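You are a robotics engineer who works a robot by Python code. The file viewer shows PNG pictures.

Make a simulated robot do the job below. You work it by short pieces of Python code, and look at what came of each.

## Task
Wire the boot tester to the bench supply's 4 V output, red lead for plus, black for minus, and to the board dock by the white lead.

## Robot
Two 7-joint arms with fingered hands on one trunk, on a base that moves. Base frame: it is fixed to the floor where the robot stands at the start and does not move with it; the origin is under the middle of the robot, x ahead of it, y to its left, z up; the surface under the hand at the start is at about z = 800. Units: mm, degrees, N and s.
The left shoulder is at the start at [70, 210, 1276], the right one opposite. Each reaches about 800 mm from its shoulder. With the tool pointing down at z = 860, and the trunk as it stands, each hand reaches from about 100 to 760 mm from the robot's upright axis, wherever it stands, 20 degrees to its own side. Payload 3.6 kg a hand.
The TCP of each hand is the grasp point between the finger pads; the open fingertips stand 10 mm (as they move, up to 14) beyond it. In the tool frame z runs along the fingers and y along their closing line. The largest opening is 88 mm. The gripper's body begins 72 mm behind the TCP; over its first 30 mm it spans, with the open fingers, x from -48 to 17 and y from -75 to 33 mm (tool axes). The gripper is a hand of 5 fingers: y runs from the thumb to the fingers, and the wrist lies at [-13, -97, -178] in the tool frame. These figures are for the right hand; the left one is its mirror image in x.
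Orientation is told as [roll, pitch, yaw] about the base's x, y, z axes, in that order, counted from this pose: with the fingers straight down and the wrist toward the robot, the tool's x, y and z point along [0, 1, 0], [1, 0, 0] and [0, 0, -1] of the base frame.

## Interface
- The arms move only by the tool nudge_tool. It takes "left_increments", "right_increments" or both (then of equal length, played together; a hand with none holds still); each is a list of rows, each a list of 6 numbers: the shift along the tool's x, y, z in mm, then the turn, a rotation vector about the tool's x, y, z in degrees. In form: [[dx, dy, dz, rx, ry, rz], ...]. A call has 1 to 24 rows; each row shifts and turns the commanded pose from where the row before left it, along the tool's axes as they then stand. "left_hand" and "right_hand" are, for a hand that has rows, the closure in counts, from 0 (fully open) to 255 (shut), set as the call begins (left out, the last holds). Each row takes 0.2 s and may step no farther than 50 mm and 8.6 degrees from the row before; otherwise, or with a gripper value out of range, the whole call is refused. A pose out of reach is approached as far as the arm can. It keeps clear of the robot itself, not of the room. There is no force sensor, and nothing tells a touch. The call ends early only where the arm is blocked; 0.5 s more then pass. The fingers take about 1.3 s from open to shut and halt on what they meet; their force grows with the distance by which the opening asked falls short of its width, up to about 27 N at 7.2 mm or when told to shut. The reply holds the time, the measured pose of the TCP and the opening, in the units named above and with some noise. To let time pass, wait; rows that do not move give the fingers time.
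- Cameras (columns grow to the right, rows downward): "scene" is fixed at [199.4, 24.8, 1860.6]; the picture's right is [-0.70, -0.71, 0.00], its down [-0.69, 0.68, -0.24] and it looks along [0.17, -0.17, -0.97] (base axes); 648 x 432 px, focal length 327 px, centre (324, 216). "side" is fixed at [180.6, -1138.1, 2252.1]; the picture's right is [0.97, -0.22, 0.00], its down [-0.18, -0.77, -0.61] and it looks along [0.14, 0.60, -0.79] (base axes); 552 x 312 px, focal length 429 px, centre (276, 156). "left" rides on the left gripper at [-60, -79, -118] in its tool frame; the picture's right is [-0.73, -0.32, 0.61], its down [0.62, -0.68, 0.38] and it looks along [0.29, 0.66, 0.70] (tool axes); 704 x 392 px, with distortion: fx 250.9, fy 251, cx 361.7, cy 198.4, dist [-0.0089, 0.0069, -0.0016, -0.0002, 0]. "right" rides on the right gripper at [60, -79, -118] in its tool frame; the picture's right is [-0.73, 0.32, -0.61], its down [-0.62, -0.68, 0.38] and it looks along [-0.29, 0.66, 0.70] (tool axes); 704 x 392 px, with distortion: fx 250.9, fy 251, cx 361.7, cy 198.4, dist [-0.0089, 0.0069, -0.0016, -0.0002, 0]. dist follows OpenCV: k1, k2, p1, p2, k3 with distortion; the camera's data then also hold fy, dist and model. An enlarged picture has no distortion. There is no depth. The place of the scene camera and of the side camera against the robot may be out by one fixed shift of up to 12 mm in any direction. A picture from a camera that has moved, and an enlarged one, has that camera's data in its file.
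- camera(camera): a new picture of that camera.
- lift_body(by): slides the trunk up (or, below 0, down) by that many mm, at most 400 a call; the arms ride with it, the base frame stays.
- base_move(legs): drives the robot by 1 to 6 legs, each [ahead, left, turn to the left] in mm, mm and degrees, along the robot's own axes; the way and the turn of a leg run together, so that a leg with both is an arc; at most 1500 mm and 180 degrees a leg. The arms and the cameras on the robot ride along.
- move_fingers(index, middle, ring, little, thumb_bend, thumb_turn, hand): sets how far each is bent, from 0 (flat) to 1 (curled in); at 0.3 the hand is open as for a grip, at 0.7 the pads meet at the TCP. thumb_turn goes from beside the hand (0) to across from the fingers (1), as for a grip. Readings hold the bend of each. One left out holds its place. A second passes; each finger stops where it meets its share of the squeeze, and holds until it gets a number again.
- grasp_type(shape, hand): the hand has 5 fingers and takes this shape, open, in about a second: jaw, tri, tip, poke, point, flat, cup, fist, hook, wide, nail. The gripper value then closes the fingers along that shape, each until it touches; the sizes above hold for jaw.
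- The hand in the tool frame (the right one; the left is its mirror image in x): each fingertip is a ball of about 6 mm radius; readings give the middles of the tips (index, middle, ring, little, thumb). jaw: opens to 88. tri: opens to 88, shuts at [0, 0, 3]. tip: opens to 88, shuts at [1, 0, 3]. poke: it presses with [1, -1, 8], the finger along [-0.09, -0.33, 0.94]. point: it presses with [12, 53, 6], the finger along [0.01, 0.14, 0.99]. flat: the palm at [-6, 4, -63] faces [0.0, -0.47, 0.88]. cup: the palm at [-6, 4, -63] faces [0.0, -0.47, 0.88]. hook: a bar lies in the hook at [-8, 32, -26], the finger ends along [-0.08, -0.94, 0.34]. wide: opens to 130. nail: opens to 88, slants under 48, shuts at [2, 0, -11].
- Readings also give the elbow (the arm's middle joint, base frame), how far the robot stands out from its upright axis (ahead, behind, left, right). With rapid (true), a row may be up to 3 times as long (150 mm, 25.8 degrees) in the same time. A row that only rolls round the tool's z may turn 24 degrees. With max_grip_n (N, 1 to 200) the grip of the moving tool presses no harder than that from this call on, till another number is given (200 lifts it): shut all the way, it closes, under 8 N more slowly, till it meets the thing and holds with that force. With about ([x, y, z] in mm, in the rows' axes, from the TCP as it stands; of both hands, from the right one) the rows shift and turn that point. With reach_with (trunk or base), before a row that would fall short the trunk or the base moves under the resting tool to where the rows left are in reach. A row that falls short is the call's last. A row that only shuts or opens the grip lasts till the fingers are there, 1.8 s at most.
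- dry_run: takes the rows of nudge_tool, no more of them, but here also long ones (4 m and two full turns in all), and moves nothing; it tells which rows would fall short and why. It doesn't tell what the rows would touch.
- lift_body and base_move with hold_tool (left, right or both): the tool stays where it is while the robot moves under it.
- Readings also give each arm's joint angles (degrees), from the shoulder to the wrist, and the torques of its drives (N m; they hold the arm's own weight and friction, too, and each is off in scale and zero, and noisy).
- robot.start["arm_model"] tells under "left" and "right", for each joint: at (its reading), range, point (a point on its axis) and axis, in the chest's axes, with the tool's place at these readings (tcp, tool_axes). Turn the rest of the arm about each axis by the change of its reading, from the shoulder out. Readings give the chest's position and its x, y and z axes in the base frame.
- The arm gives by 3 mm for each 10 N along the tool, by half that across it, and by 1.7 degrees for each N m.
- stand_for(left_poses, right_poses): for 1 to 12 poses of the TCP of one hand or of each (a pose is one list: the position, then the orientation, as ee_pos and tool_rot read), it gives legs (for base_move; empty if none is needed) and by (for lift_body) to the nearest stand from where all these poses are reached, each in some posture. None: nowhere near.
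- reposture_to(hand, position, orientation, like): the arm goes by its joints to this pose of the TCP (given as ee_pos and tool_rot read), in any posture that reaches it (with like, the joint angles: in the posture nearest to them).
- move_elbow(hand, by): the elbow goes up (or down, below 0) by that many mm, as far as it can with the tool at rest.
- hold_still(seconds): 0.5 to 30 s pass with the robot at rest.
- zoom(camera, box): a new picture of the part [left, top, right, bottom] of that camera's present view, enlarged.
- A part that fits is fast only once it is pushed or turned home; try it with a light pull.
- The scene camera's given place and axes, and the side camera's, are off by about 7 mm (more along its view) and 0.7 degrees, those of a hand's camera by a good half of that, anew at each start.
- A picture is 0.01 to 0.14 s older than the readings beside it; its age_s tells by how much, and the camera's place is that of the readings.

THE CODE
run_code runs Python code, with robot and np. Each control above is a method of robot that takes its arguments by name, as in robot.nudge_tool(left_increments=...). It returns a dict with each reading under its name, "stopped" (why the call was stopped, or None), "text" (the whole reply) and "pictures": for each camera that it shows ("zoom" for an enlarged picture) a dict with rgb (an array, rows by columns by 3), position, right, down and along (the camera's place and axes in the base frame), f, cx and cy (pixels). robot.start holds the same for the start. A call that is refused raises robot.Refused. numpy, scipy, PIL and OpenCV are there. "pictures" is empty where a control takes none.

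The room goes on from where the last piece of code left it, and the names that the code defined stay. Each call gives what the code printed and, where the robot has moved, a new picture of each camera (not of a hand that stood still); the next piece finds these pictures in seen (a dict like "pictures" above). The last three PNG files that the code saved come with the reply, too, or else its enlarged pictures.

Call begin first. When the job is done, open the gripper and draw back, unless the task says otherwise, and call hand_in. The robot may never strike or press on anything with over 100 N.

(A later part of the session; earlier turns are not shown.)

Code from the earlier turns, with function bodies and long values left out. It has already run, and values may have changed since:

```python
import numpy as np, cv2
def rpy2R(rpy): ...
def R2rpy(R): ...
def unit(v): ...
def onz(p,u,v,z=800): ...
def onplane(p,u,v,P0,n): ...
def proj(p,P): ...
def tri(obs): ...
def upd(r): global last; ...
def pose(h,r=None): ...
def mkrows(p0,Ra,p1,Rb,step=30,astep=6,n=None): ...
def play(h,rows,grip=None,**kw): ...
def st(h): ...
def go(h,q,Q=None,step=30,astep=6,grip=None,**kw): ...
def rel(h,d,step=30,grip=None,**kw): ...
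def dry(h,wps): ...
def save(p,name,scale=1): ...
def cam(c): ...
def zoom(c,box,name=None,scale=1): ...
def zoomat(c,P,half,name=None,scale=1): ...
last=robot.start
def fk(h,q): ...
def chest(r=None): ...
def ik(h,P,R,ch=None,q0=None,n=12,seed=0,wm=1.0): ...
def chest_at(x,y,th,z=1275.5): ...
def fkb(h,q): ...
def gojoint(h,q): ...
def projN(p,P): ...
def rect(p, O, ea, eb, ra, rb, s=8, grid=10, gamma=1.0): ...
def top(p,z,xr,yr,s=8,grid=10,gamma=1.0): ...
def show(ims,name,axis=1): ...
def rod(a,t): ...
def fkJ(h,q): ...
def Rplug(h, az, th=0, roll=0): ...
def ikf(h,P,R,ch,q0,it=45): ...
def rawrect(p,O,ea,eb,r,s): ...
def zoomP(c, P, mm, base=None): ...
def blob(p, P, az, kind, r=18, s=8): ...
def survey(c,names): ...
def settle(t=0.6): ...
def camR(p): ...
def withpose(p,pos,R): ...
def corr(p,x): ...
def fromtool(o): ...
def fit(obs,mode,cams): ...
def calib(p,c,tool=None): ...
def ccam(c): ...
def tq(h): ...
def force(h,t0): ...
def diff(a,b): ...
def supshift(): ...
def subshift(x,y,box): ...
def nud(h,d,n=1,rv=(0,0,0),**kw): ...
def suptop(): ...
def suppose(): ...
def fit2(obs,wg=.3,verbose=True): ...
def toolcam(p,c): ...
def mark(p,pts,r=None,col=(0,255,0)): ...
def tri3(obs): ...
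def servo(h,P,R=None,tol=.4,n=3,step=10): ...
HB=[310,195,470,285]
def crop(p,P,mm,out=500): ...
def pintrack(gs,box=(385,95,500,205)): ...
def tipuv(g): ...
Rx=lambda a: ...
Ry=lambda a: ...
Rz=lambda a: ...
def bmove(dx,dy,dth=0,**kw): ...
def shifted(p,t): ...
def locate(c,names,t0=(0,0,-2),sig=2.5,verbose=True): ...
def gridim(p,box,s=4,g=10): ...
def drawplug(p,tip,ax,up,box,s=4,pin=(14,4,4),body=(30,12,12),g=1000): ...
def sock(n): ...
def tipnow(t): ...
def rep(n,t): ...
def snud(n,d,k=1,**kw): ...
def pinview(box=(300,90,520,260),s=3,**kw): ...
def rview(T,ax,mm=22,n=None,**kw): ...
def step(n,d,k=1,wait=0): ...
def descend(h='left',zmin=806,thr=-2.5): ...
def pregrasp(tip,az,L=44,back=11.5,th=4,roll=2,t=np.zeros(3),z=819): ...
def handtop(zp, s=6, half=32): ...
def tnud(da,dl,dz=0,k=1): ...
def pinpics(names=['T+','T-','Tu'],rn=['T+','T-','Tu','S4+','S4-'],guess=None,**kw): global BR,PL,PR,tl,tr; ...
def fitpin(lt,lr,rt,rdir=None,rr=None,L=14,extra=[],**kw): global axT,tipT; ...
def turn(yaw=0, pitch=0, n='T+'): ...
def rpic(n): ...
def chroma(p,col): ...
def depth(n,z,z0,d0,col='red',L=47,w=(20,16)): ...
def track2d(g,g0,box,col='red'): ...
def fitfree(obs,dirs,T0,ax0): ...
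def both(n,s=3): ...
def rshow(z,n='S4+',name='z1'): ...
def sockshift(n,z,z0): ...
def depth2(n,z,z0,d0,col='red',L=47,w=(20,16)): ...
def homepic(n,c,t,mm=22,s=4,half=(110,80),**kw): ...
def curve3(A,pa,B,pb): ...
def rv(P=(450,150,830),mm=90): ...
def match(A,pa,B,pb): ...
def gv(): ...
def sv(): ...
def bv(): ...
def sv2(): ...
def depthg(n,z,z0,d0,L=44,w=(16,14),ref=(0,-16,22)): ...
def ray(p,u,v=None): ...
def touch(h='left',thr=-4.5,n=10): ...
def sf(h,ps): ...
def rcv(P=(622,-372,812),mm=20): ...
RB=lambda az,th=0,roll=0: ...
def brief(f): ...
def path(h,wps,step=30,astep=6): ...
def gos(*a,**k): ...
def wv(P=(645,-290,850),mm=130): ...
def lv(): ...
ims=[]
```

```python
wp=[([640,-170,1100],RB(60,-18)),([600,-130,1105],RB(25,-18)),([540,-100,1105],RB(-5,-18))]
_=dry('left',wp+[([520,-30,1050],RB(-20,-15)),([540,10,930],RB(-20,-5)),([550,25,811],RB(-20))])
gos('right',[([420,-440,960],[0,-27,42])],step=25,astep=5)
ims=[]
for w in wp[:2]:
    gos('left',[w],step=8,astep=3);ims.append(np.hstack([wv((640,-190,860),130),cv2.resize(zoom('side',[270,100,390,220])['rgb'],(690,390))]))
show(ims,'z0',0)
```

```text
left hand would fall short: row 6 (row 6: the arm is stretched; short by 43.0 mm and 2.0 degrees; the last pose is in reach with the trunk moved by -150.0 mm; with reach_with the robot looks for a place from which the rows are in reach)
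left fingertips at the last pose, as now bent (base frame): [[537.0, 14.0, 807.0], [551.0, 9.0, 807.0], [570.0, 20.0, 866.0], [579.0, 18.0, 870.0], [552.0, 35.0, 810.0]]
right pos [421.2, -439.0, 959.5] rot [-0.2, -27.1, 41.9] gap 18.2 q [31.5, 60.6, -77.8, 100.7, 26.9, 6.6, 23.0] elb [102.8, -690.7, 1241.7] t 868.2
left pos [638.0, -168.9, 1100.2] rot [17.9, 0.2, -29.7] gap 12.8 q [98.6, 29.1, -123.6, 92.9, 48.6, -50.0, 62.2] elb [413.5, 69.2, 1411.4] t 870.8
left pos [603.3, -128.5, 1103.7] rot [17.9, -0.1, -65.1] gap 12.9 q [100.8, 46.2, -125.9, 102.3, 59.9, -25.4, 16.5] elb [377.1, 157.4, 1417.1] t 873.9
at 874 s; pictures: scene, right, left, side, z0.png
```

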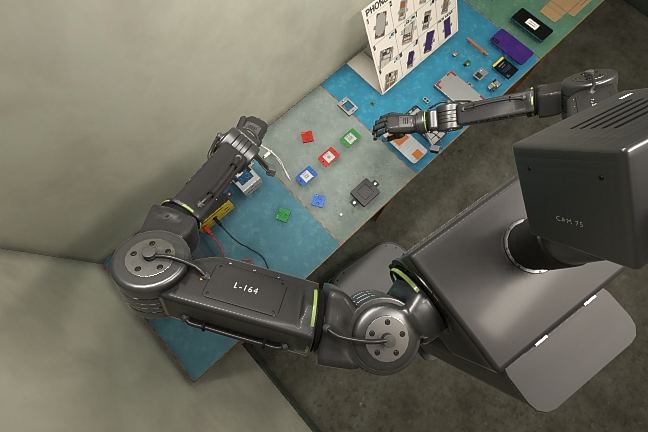

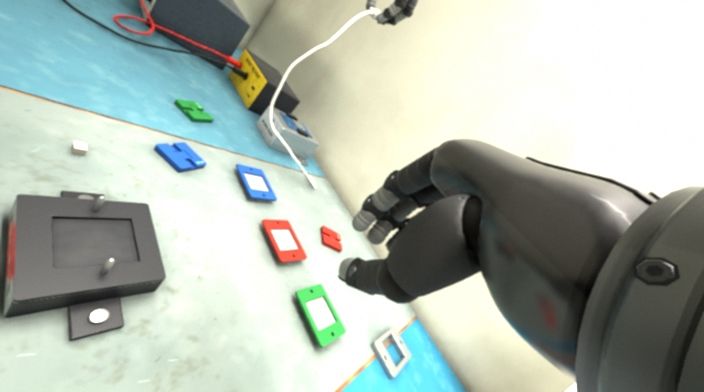

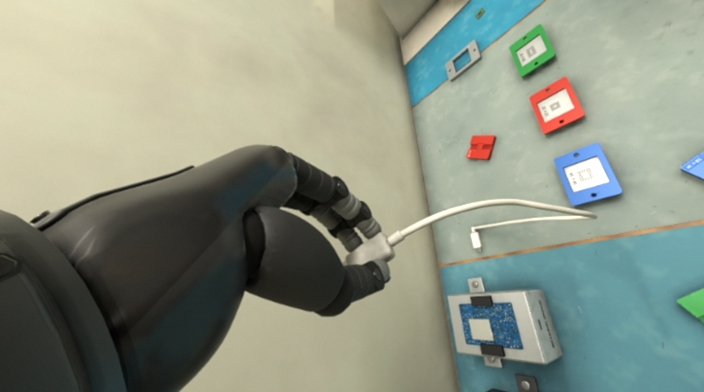

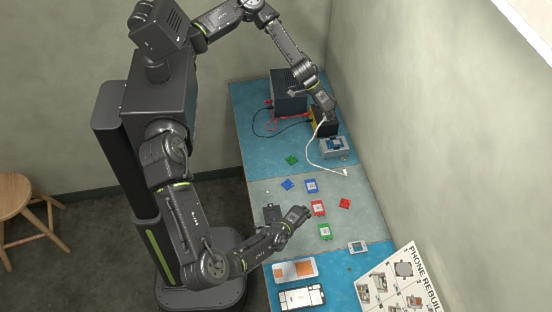

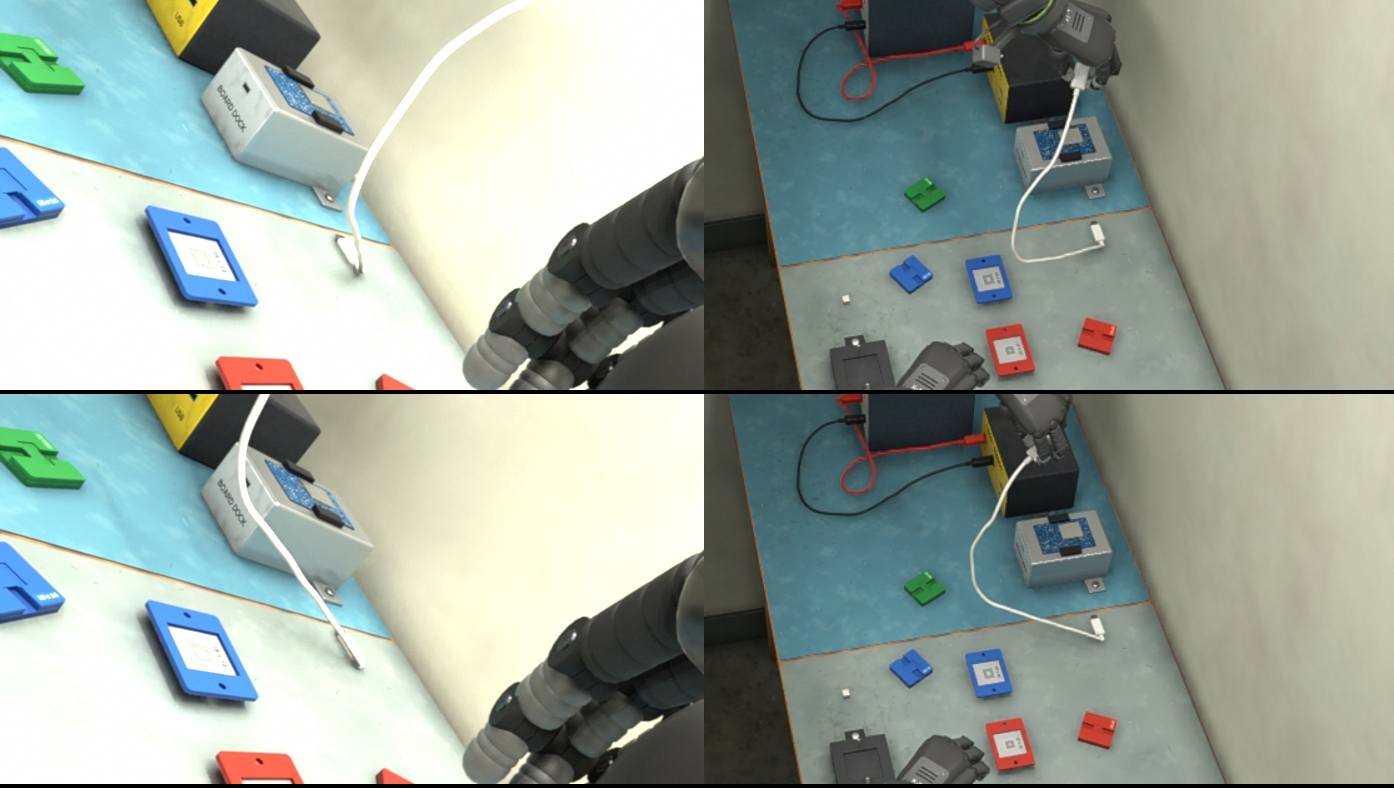

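```python
def sidev(): return cv2.resize(zoom('side',[270,100,390,220])['rgb'],(690,390))
ims=[]
for w in [([540,-100,1110],RB(0,-18)),([480,-80,1115],RB(-12,-18))]:
    gos('left',[w],step=7,astep=3);ims.append(np.hstack([lv(),sidev()]))
show(ims,'z0',0)
```

```text
left pos [537.9, -101.1, 1111.0] rot [18.1, -0.2, -90.2] gap 12.8 q [99.7, 59.9, -121.3, 110.5, 98.2, -26.8, -45.4] elb [329.9, 214.1, 1403.6] t 877.4
left pos [480.5, -81.9, 1115.1] rot [18.2, 0.1, -101.9] gap 12.2 q [97.7, 69.5, -118.4, 119.0, 104.8, -33.4, -63.4] elb [294.4, 245.1, 1392.3] t 879.8
at 880 s; pictures: scene, left, side, z0.png
```

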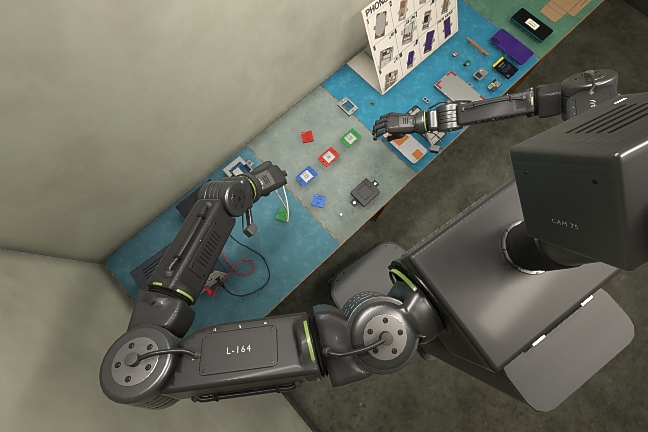

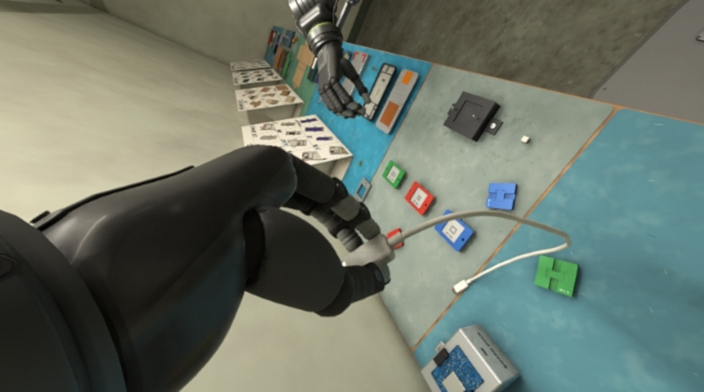

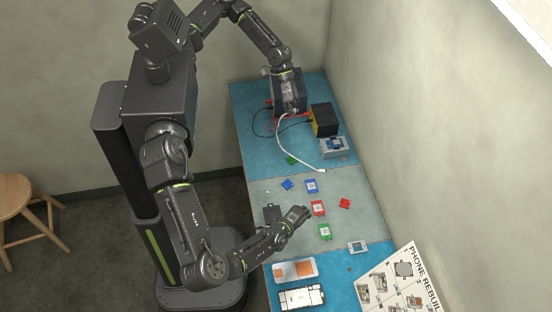

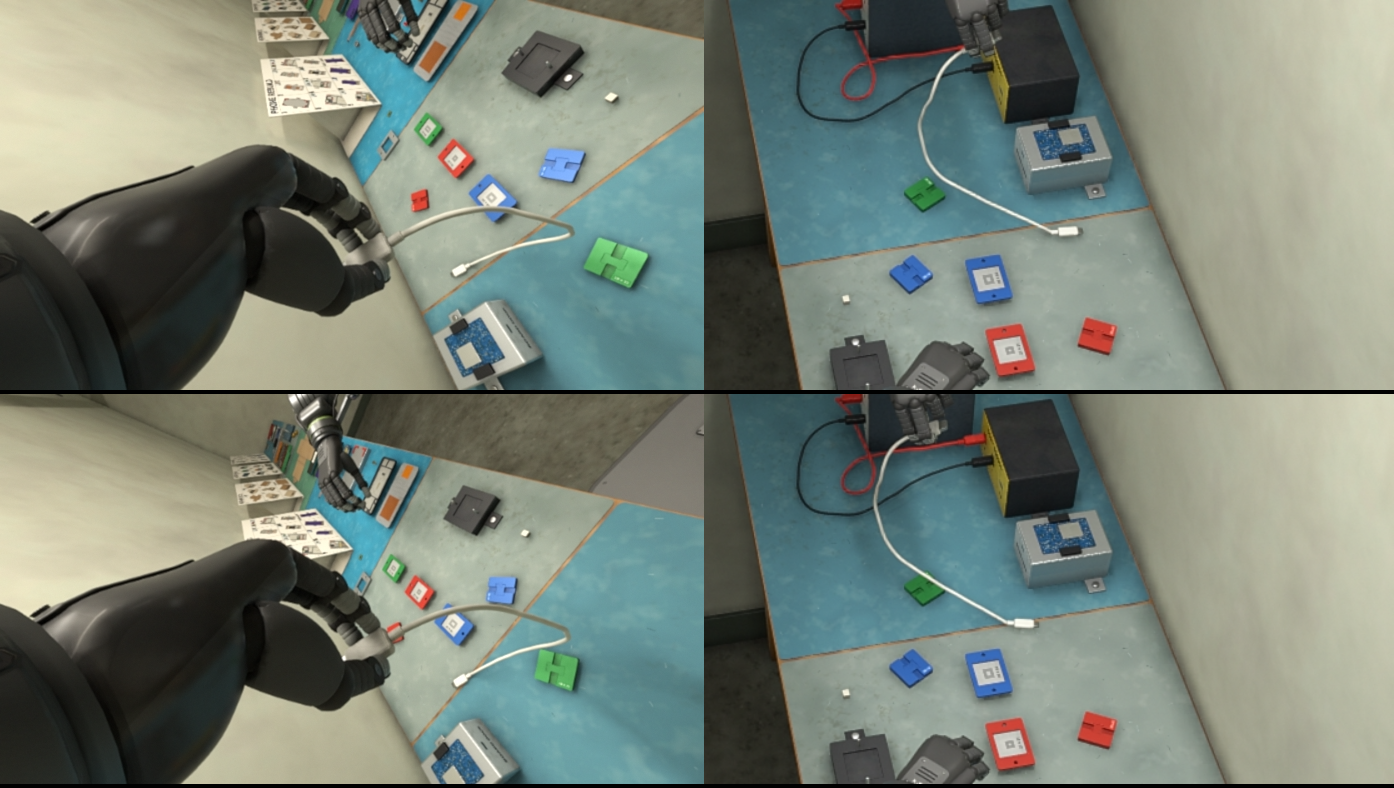

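```python
ims=[]
for w in [([478,-40,1117],RB(-22,-18)),([478,0,1117],RB(-30,-18))]:
    gos('left',[w],step=7,astep=3)
    z=calib(zoomP('right',np.array([570,-130,803.]),90),'right');ims.append(np.hstack([cv2.resize(top(z,803,[450,650],[-200,-20],2.5,20,1.5),(433,390)),sidev()]))
show(ims,'z0',0)
```

```text
left pos [476.8, -38.3, 1118.1] rot [18.1, -0.1, -112.1] gap 13.4 q [94.5, 74.9, -113.4, 114.1, 119.5, -45.0, -88.5] elb [272.2, 260.9, 1384.0] t 882.7
left pos [478.4, -1.3, 1116.7] rot [17.7, -0.1, -120.2] gap 13.0 q [92.3, 77.0, -110.7, 107.5, 126.4, -55.5, -104.5] elb [259.9, 262.9, 1379.5] t 884.6
at 885 s; pictures: scene, left, side, z0.png
```

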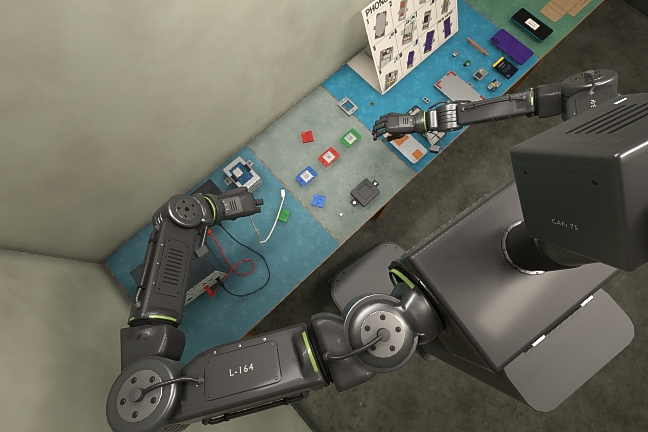

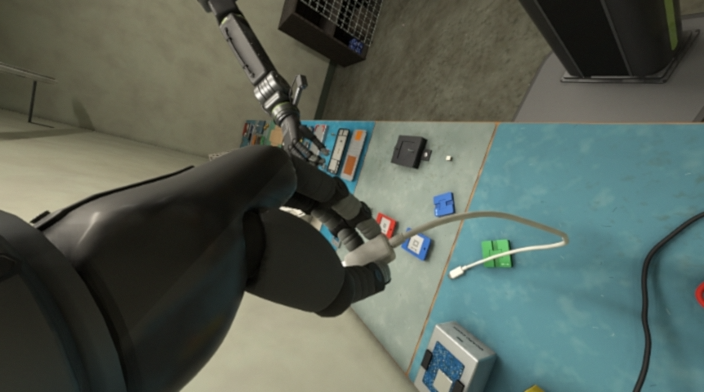

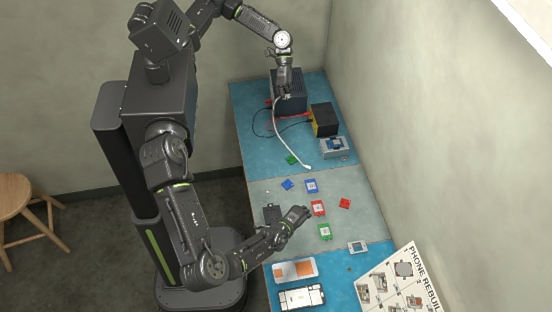

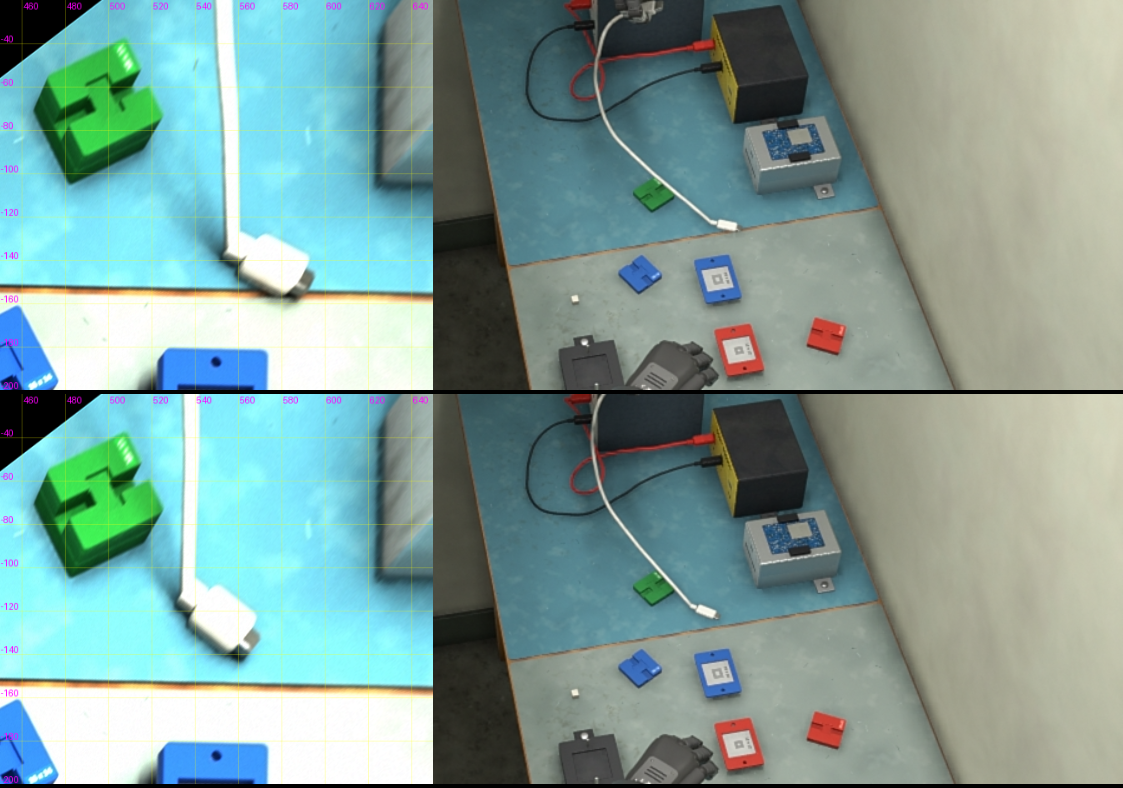

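```python
gos('right',[([421,-439,1090],[0,-27,42])],step=25,astep=5)
gos('left',[([505,10,1080],RB(-28,-15))],step=8,astep=3)
ims=[]
upd(robot.lift_body(by=-60));gos('left',[([525,15,1010],RB(-25,-10))],step=8,astep=3);ims.append(np.hstack([lv(),sidev()]))
upd(robot.lift_body(by=-70));gos('left',[([545,22,925],RB(-22,-4))],step=8,astep=3);ims.append(np.hstack([lv(),sidev()]));st('right')
show(ims,'z0',0)
```

```text
right pos [422.4, -438.4, 1091.9] rot [0.3, -26.8, 42.0] gap 18.2 q [63.7, 74.0, -97.7, 121.8, 35.3, -3.2, 30.5] elb [96.6, -723.4, 1331.2] t 887.0
left pos [505.4, 9.6, 1078.8] rot [15.3, 0.3, -118.0] gap 13.1 q [86.4, 71.0, -110.6, 97.1, 129.1, -54.0, -109.1] elb [287.0, 247.4, 1373.0] t 888.6
left pos [525.5, 12.7, 1008.0] rot [9.8, -0.2, -115.1] gap 13.1 q [84.1, 65.5, -109.2, 88.2, 131.2, -58.1, -106.5] elb [308.9, 226.4, 1309.4] t 890.9
left pos [545.5, 21.0, 924.3] rot [3.9, 0.0, -111.8] gap 13.1 q [82.5, 59.2, -109.5, 77.3, 133.8, -62.7, -104.8] elb [334.0, 207.6, 1231.8] t 893.6
right pos [421.2, -438.4, 961.1] rot [0.3, -26.8, 42.1] gap 18.2 q [60.3, 73.6, -95.0, 120.9, 38.1, -2.9, 26.6] elb [96.4, -722.2, 1204.0] t 893.6
at 894 s; pictures: scene, left, side, z0.png
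```

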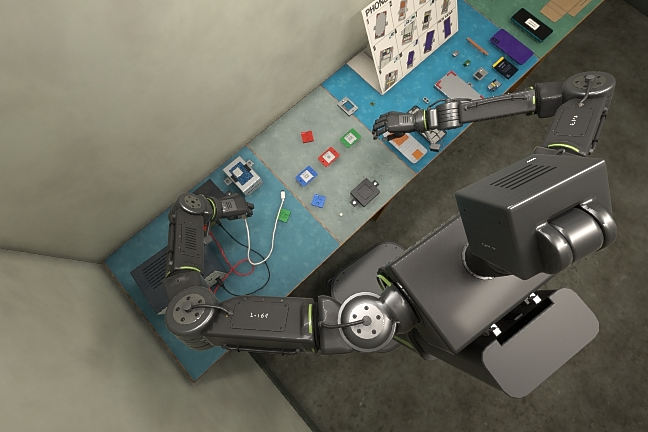

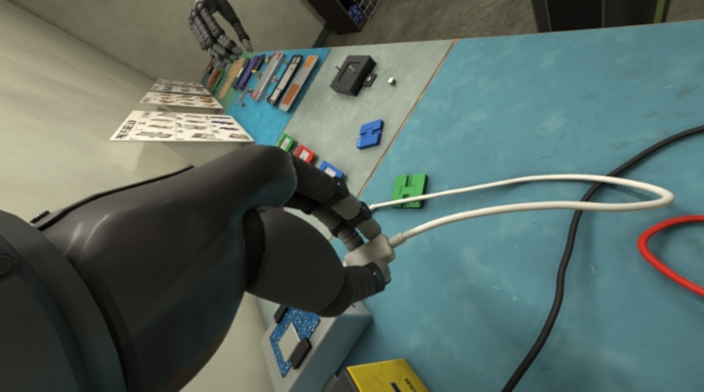

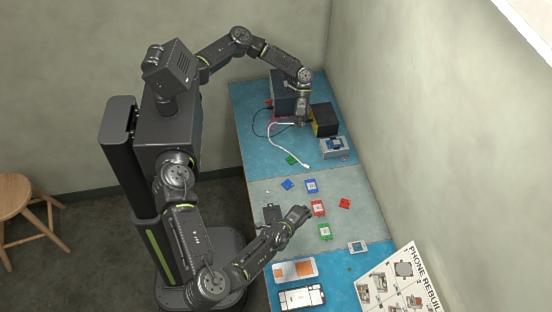

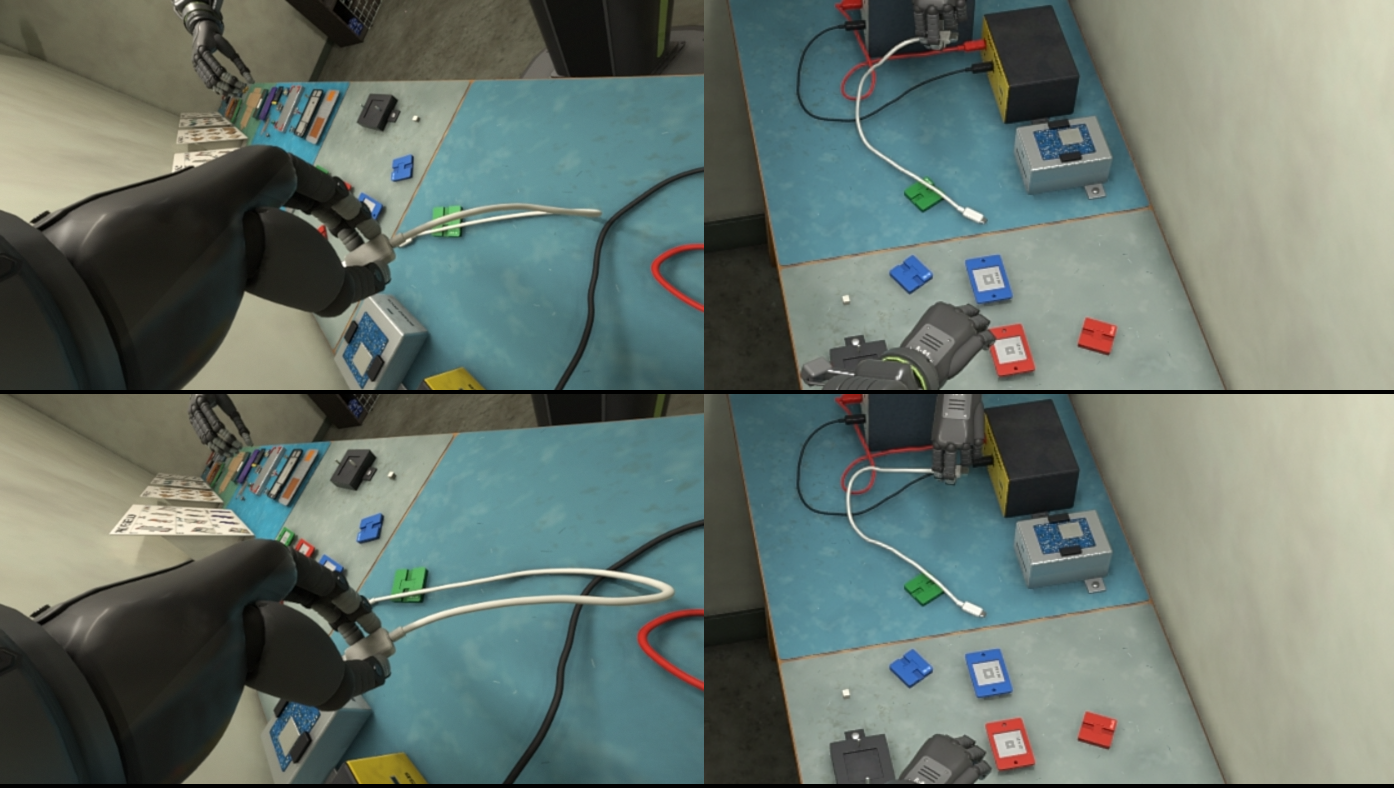

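```python
gos('right',[([421,-439,1010],[0,-27,42])],step=25,astep=5)
upd(robot.lift_body(by=-40));gos('left',[([548,20,860],RB(-20,0)),([548,20,825],RB(-20,0))],step=8,astep=3);settle(.5)
i1=np.hstack([lv(),sidev()])
gos('left',[([548,20,816],RB(-20,0))],step=5,astep=3);settle(.5)
t0=touch(thr=-3);nud('left',[0,0,1]);
nud('left',[0,0,0],3,grip=205);nud('left',[0,0,0],3,grip=180)
nud('left',[0,0,35],4);settle(.5);st('left')
show([i1,np.hstack([lv(),sidev()])],'z0',0)
```

```text
right pos [420.4, -437.7, 1009.4] rot [-0.2, -26.7, 41.8] gap 18.2 q [76.8, 76.8, -105.1, 126.9, 46.7, -6.6, 24.0] elb [91.7, -727.0, 1236.6] t 894.6
left pos [547.2, 17.8, 824.5] rot [-0.1, 0.1, -109.9] gap 12.7 q [74.1, 51.7, -108.6, 65.3, 136.5, -62.4, -108.2] elb [352.6, 182.5, 1158.4] t 898.0
left pos [549.0, 21.9, 816.2] rot [-0.1, 0.1, -109.9] gap 12.7 q [72.6, 50.9, -108.1, 63.3, 136.8, -62.6, -109.6] elb [353.9, 176.3, 1153.6] t 899.6
contact [549.3, 20.7, 810.9] [-2.46  1.02 -4.7 ]
left pos [548.4, 21.2, 845.5] rot [-0.1, 0.1, -109.9] gap 27.0 q [78.4, 53.8, -110.6, 68.9, 136.5, -63.4, -106.0] elb [348.7, 186.5, 1172.6] t 910.8
at 911 s; pictures: scene, right, left, side, z0.png
```

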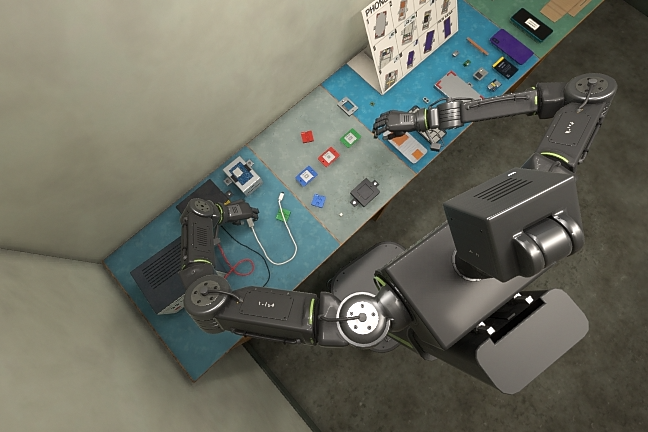

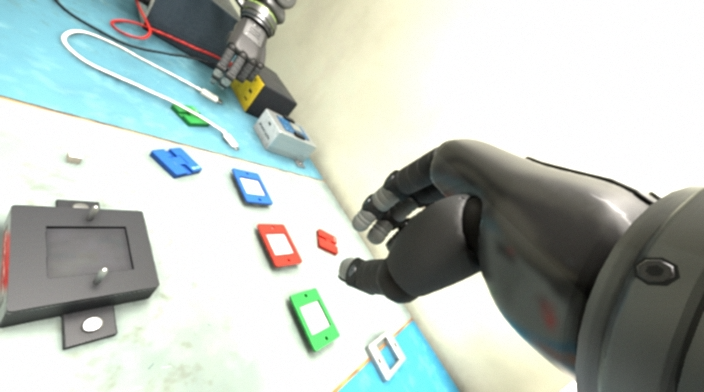

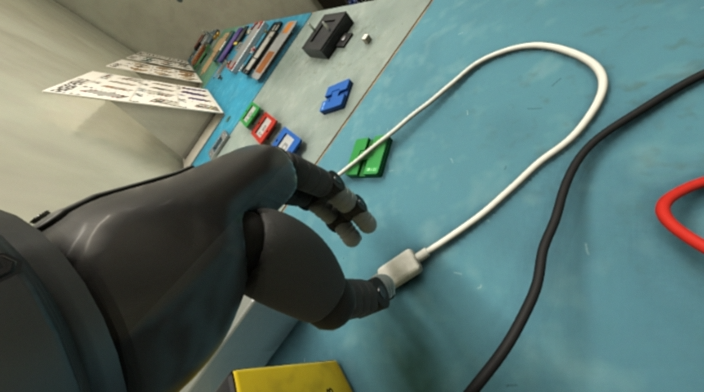

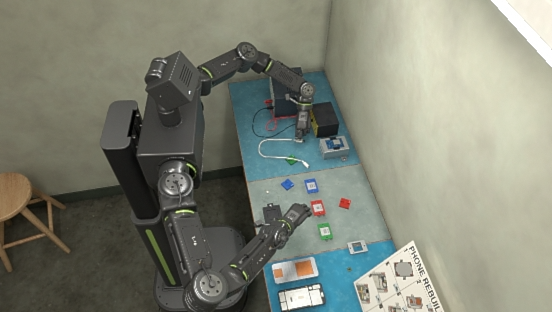

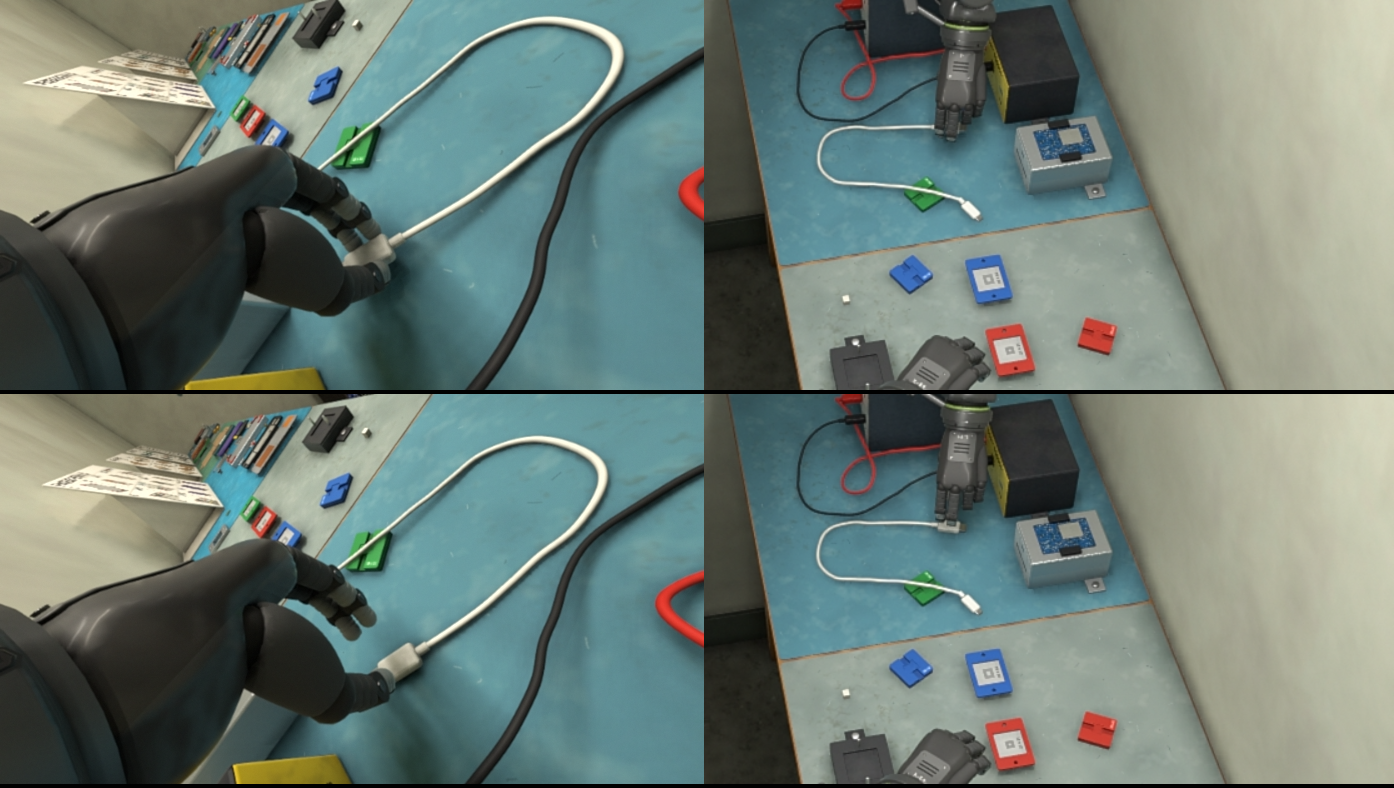

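```python
upd(robot.lift_body(by=108))
gos('left',[([500,0,1030],RB(0,0)),([470,-40,1050],[0,-10,-50])],step=25,astep=6)
r=upd(robot.reposture_to(hand='left',position=[450,-30,1020],orientation=[0,-15,0],like=[-10,25,5,120,5,-70,25]));print(r.get('stopped'));st('left')
gos('right',[([400,-400,1000],[0,-30,45])],step=25,astep=5)
r=bmove(24,-80,-12.4,hold_tool='left');print(r.get('stopped'));st('left');st('right')
```

```text
left pos [471.3, -39.4, 1053.0] rot [-0.3, -10.5, -50.2] gap 27.0 q [90.5, 83.3, -117.4, 127.9, 59.3, -22.2, 17.3] elb [227.9, 278.6, 1324.0] t 915.7
None
left pos [449.6, -30.0, 1020.3] rot [-0.1, -14.8, 0.1] gap 27.0 q [-19.1, 18.2, -1.6, 140.9, -2.9, -71.7, 24.7] elb [66.3, 96.8, 1048.9] t 918.9
right pos [399.7, -399.9, 1000.7] rot [0.2, -30.1, 44.7] gap 18.2 q [34.2, 68.5, -74.2, 120.7, 18.7, -2.8, 35.4] elb [84.6, -709.5, 1223.2] t 920.3
base [39.3, -283.5, -14.6]
None
left pos [450.7, -30.4, 1021.6] rot [0.0, -15.0, -0.2] gap 27.0 q [-40.7, 23.3, 23.6, 144.0, 14.8, -57.7, 23.6] elb [37.2, 70.9, 1107.1] t 923.8
right pos [405.1, -514.2, 1001.0] rot [0.3, -30.1, 39.7] gap 18.2 q [34.3, 68.5, -74.3, 120.7, 18.7, -2.9, 35.4] elb [63.6, -791.5, 1225.3] t 923.8
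at 924 s; pictures: scene, right, left, side
```

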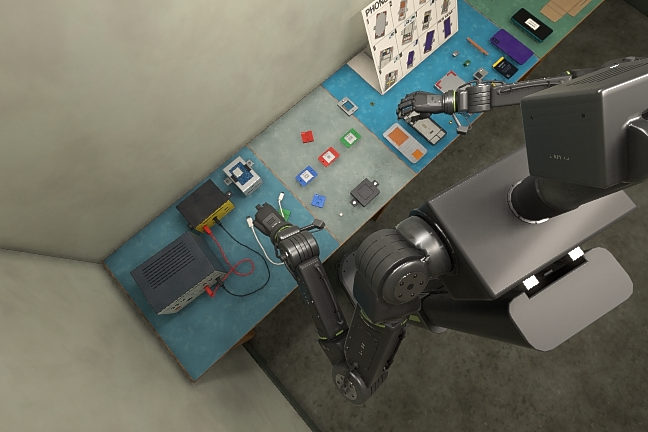

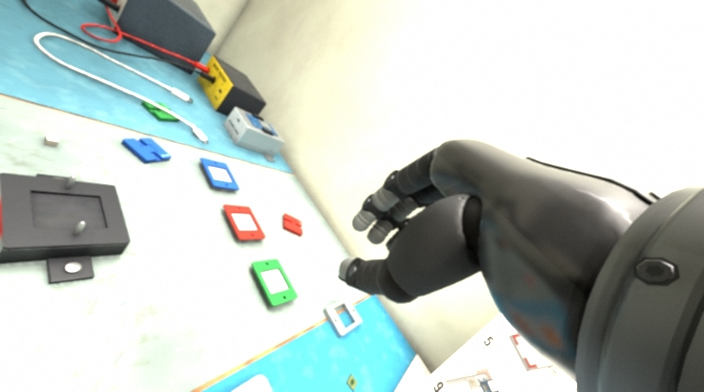

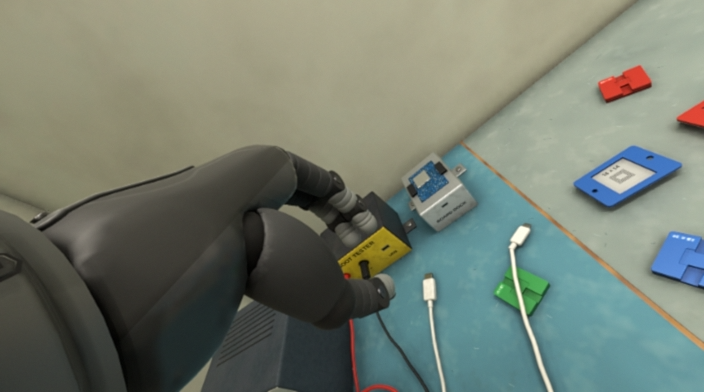

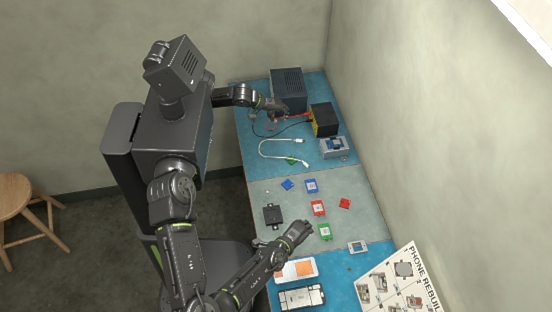

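```python
gos('left',[([540,10,930],Rplug('left',-55,4,0))],step=20,astep=5,grip=165)
r=bmove(0,0,-7.4,hold_tool='left');print(r.get('stopped'));st('left')
Rg=Rplug('left',-20,4,0);Ri=Rplug('left',-1.5,4,0)
_=dry('left',[([545,22,850],Rg),([545,22,810],Rg),([545,22,850],Rg),([550,48,848],Ri),([612,47,848],Ri)])
_=dry('left',[([550,-120,850],Rplug('left',-55,4,0)),([550,-120,810],Rplug('left',-55,4,0)),([550,-100,870],Rplug('left',-40,4,0)),([555,-64,848],Ri),([612,-66,848],Ri)])
```

```text
left pos [538.2, 10.7, 927.7] rot [-3.9, -0.2, 35.2] gap 31.3 q [-9.7, 14.7, 17.6, 114.2, -2.8, -76.8, 40.2] elb [159.4, -10.6, 1041.3] t 926.0
base [38.4, -286.5, -22.2]
None
left pos [539.3, 9.7, 926.6] rot [-4.0, 0.1, 34.7] gap 31.3 q [-17.2, 14.6, 27.3, 117.3, 0.7, -75.6, 40.8] elb [158.9, -10.3, 1047.5] t 928.2
every row is in reach
left fingertips at the last pose, as now bent (base frame): [[620.0, 68.0, 847.0], [606.0, 69.0, 845.0], [588.0, 42.0, 895.0], [577.0, 41.0, 899.0], [612.0, 25.0, 848.0]]
every row is in reach
left fingertips at the last pose, as now bent (base frame): [[620.0, -45.0, 847.0], [606.0, -44.0, 845.0], [588.0, -71.0, 895.0], [578.0, -72.0, 899.0], [612.0, -88.0, 848.0]]
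at 928 s; pictures: scene, right, left, side
```

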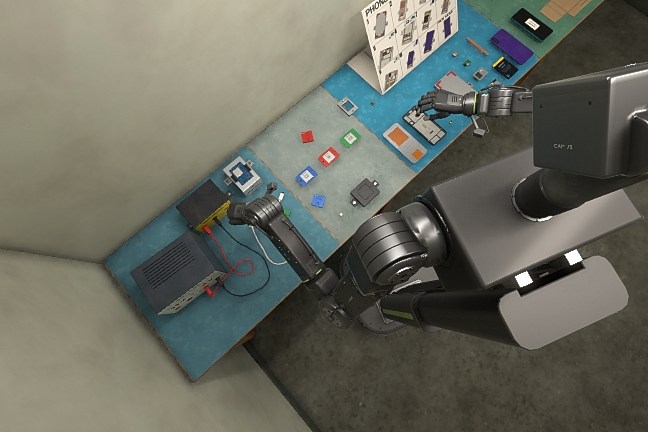

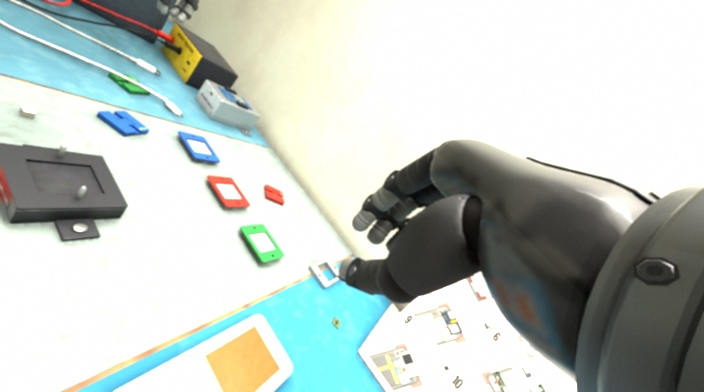

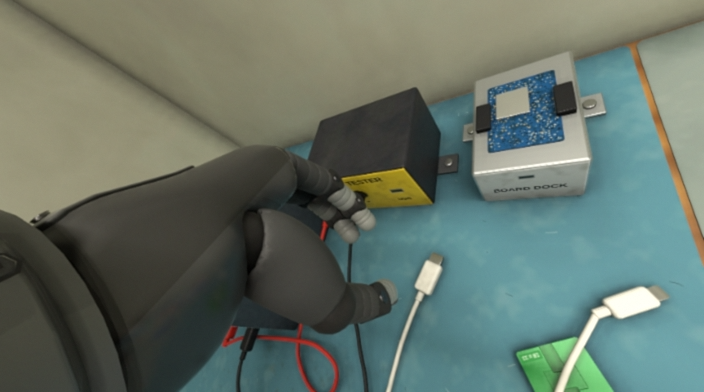

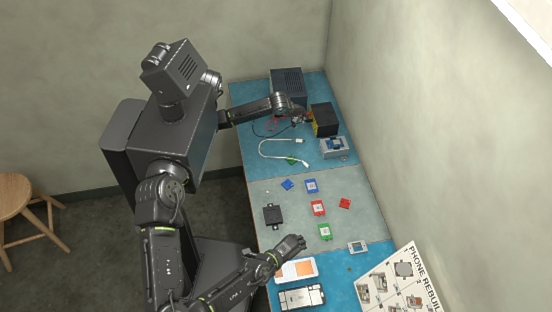

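```python
Rg=Rplug('left',-20,4,1)
gos('left',[([540,24,880],Rg),([540,24,848],Rg)],step=15,astep=5)
gos('right',[([430,-330,930],[0,-33,45]),([500,-220,900],[0,-35,56])],step=25,astep=5);settle(.6)
tl,_=locate('left',['Tu','Du'])
z=shifted(calib(zoom('left',[320,200,500,340]),'left'),np.array([0,0,-2.]))
show([top(z,804,[515,590],[-5,45],10,5,1.6)],'z0')
```

```text
left pos [538.4, 24.1, 850.5] rot [-4.0, -0.9, 70.1] gap 31.3 q [-5.0, 2.3, 28.4, 98.6, -28.7, -75.8, 68.4] elb [190.9, -86.4, 1030.1] t 930.9
right pos [499.3, -216.7, 897.9] rot [0.1, -35.0, 55.9] gap 18.2 q [45.7, 2.5, -96.7, 66.8, 19.5, 4.9, 29.4] elb [231.5, -572.8, 1118.4] t 934.7
left offset [-1.68  1.3  -1.78] used ['Tu'] res [-0.01  0.  ] sd [0.94 1.52 1.76]
at 935 s; pictures: scene, right, left, side, z0.png
```

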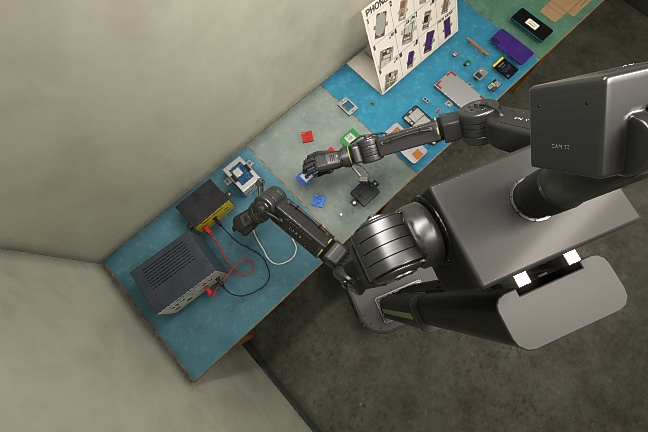

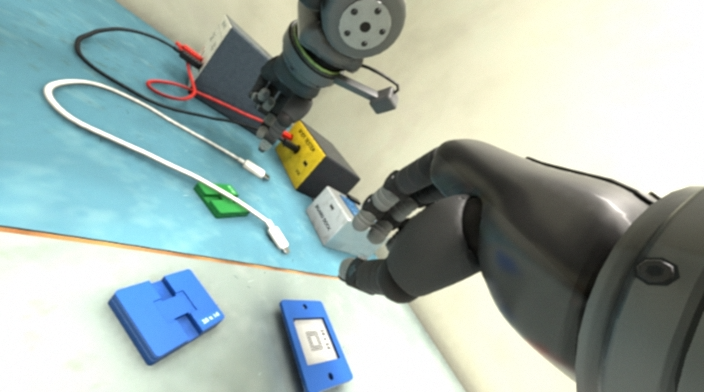

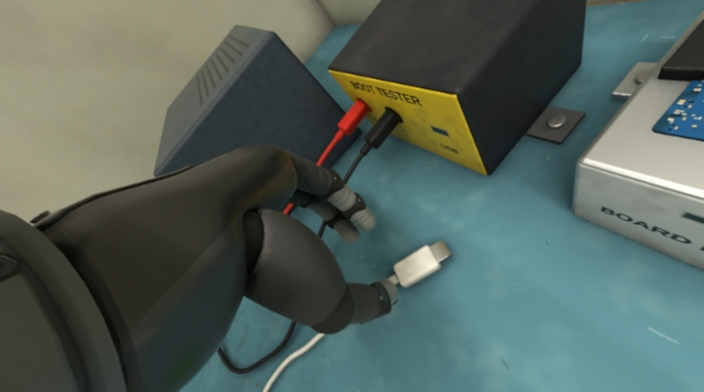

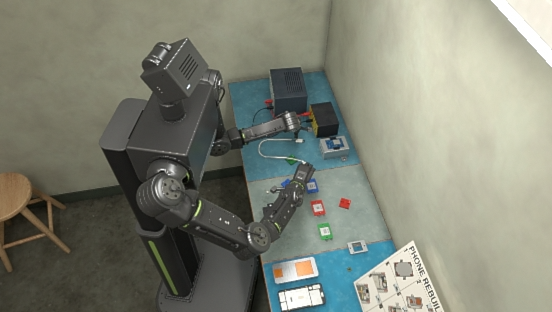

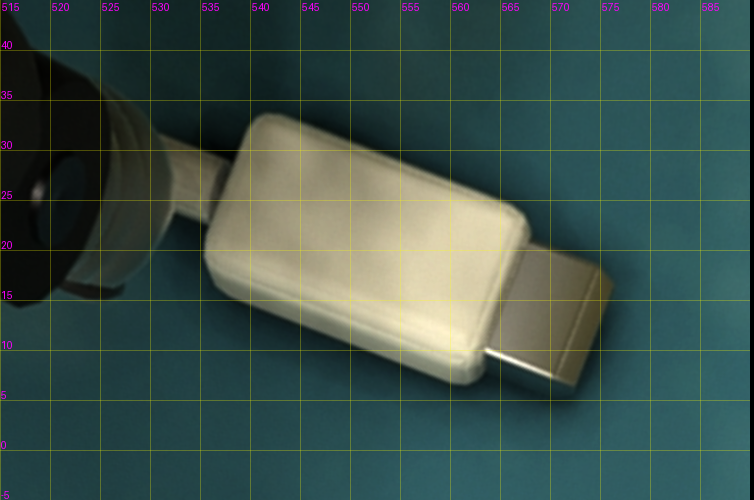

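```python
def touch2(h='left',thr=-3.5):
    t=tq(h)
    for i in range(12):
        z=last[h+'_ee_pos'][2];nud(h,[0,0,-1.0 if z<814.5 else -2]);settle(.5);F=force(h,t)
        if last[h+'_ee_pos'][2]>812.8 and F[2]>-6: t=tq(h);continue
        if F[2]<thr: break
    print('contact',last[h+'_ee_pos'],F)
    for i in range(3):
        nud(h,[0,0,.9]);settle(.5);F=force(h,t)
        if F[2]>-2.2: break
    print('eased',last[h+'_ee_pos'],F);return t
Rg=Rplug('left',-20.6,4,1)
gos('left',[([549.4,21.1,828],Rg),([549.4,21.1,817],Rg)],step=8,astep=3);settle(.5)
t0=touch2()
show([handtop(6.2)],'z0')
```

```text
left pos [548.9, 20.3, 818.7] rot [-4.2, -1.2, 69.7] gap 31.3 q [-3.4, 2.3, 27.6, 90.8, -30.7, -70.1, 72.0] elb [196.7, -94.5, 1029.7] t 937.4
contact [548.4, 20.3, 810.1] [-0.17  0.89 -6.94]
eased [547.6, 19.6, 811.3] [-2.   -0.03 -0.41]
at 948 s; pictures: scene, left, side, z0.png
```

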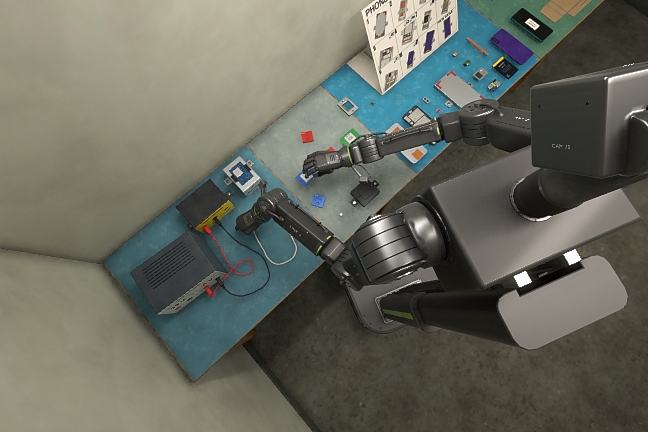

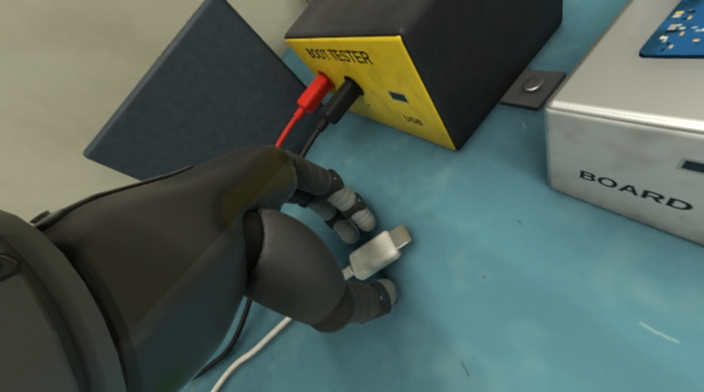

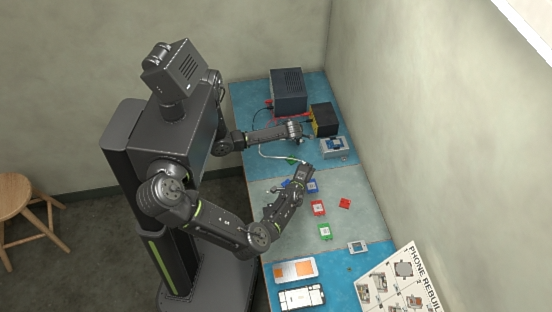

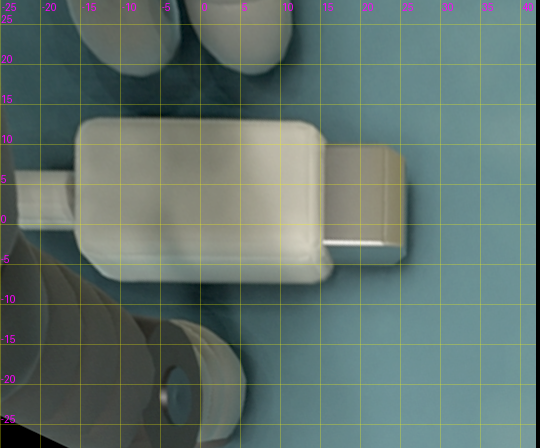

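```python
def hnud(da,dl,dz=0,n=1,**k):
    P,R=pose('left');a=-R[:,0].copy();a[2]=0;a=unit(a);l=np.cross([0,0,1],a);return nud('left',a*da+l*dl+np.array([0,0,dz]),n,**k)
hnud(-1,.8,.8);hnud(-1,.7,-1.2);settle(.5);print(force('left',t0));ims=[handtop(6.2)]
for g in (192,208,221):
    nud('left',[0,0,0],3,grip=g);print(g,last['left_ee_pos'],last['left_finger_gap'],np.array(last['left_fingertips'])[[0,1,4]].ravel(),force('left',t0))
ims.append(handtop(6.2));gT=zoom('left',HB);poseT=pose('left');rT=calib(zoomP('right',np.array([565,15,806.]),22),'right')
nud('left',[0,0,10],4);nud('left',[0,0,28],4);settle(.6);ims.append(handtop(6.2))
show(ims,'z0')
```

```text
[-1.9   0.17 -0.83]
192 [548.1, 24.1, 810.5] 19.4 [ -7.3  14.    3.5   6.5  14.2   2.7   0.6 -15.1   2.1] [-1.    0.23 -0.38]
208 [548.0, 24.0, 810.7] 15.0 [ -7.2  12.6   3.    8.3  13.    3.5   0.  -13.6   2. ] [-0.62  0.11 -0.65]
221 [548.1, 24.0, 810.6] 14.0 [ -7.2  12.6   3.    6.8  10.9   3.5   0.  -13.4   1.9] [-1.77 -0.05  0.19]
at 958 s; pictures: scene, left, side, z0.png
```

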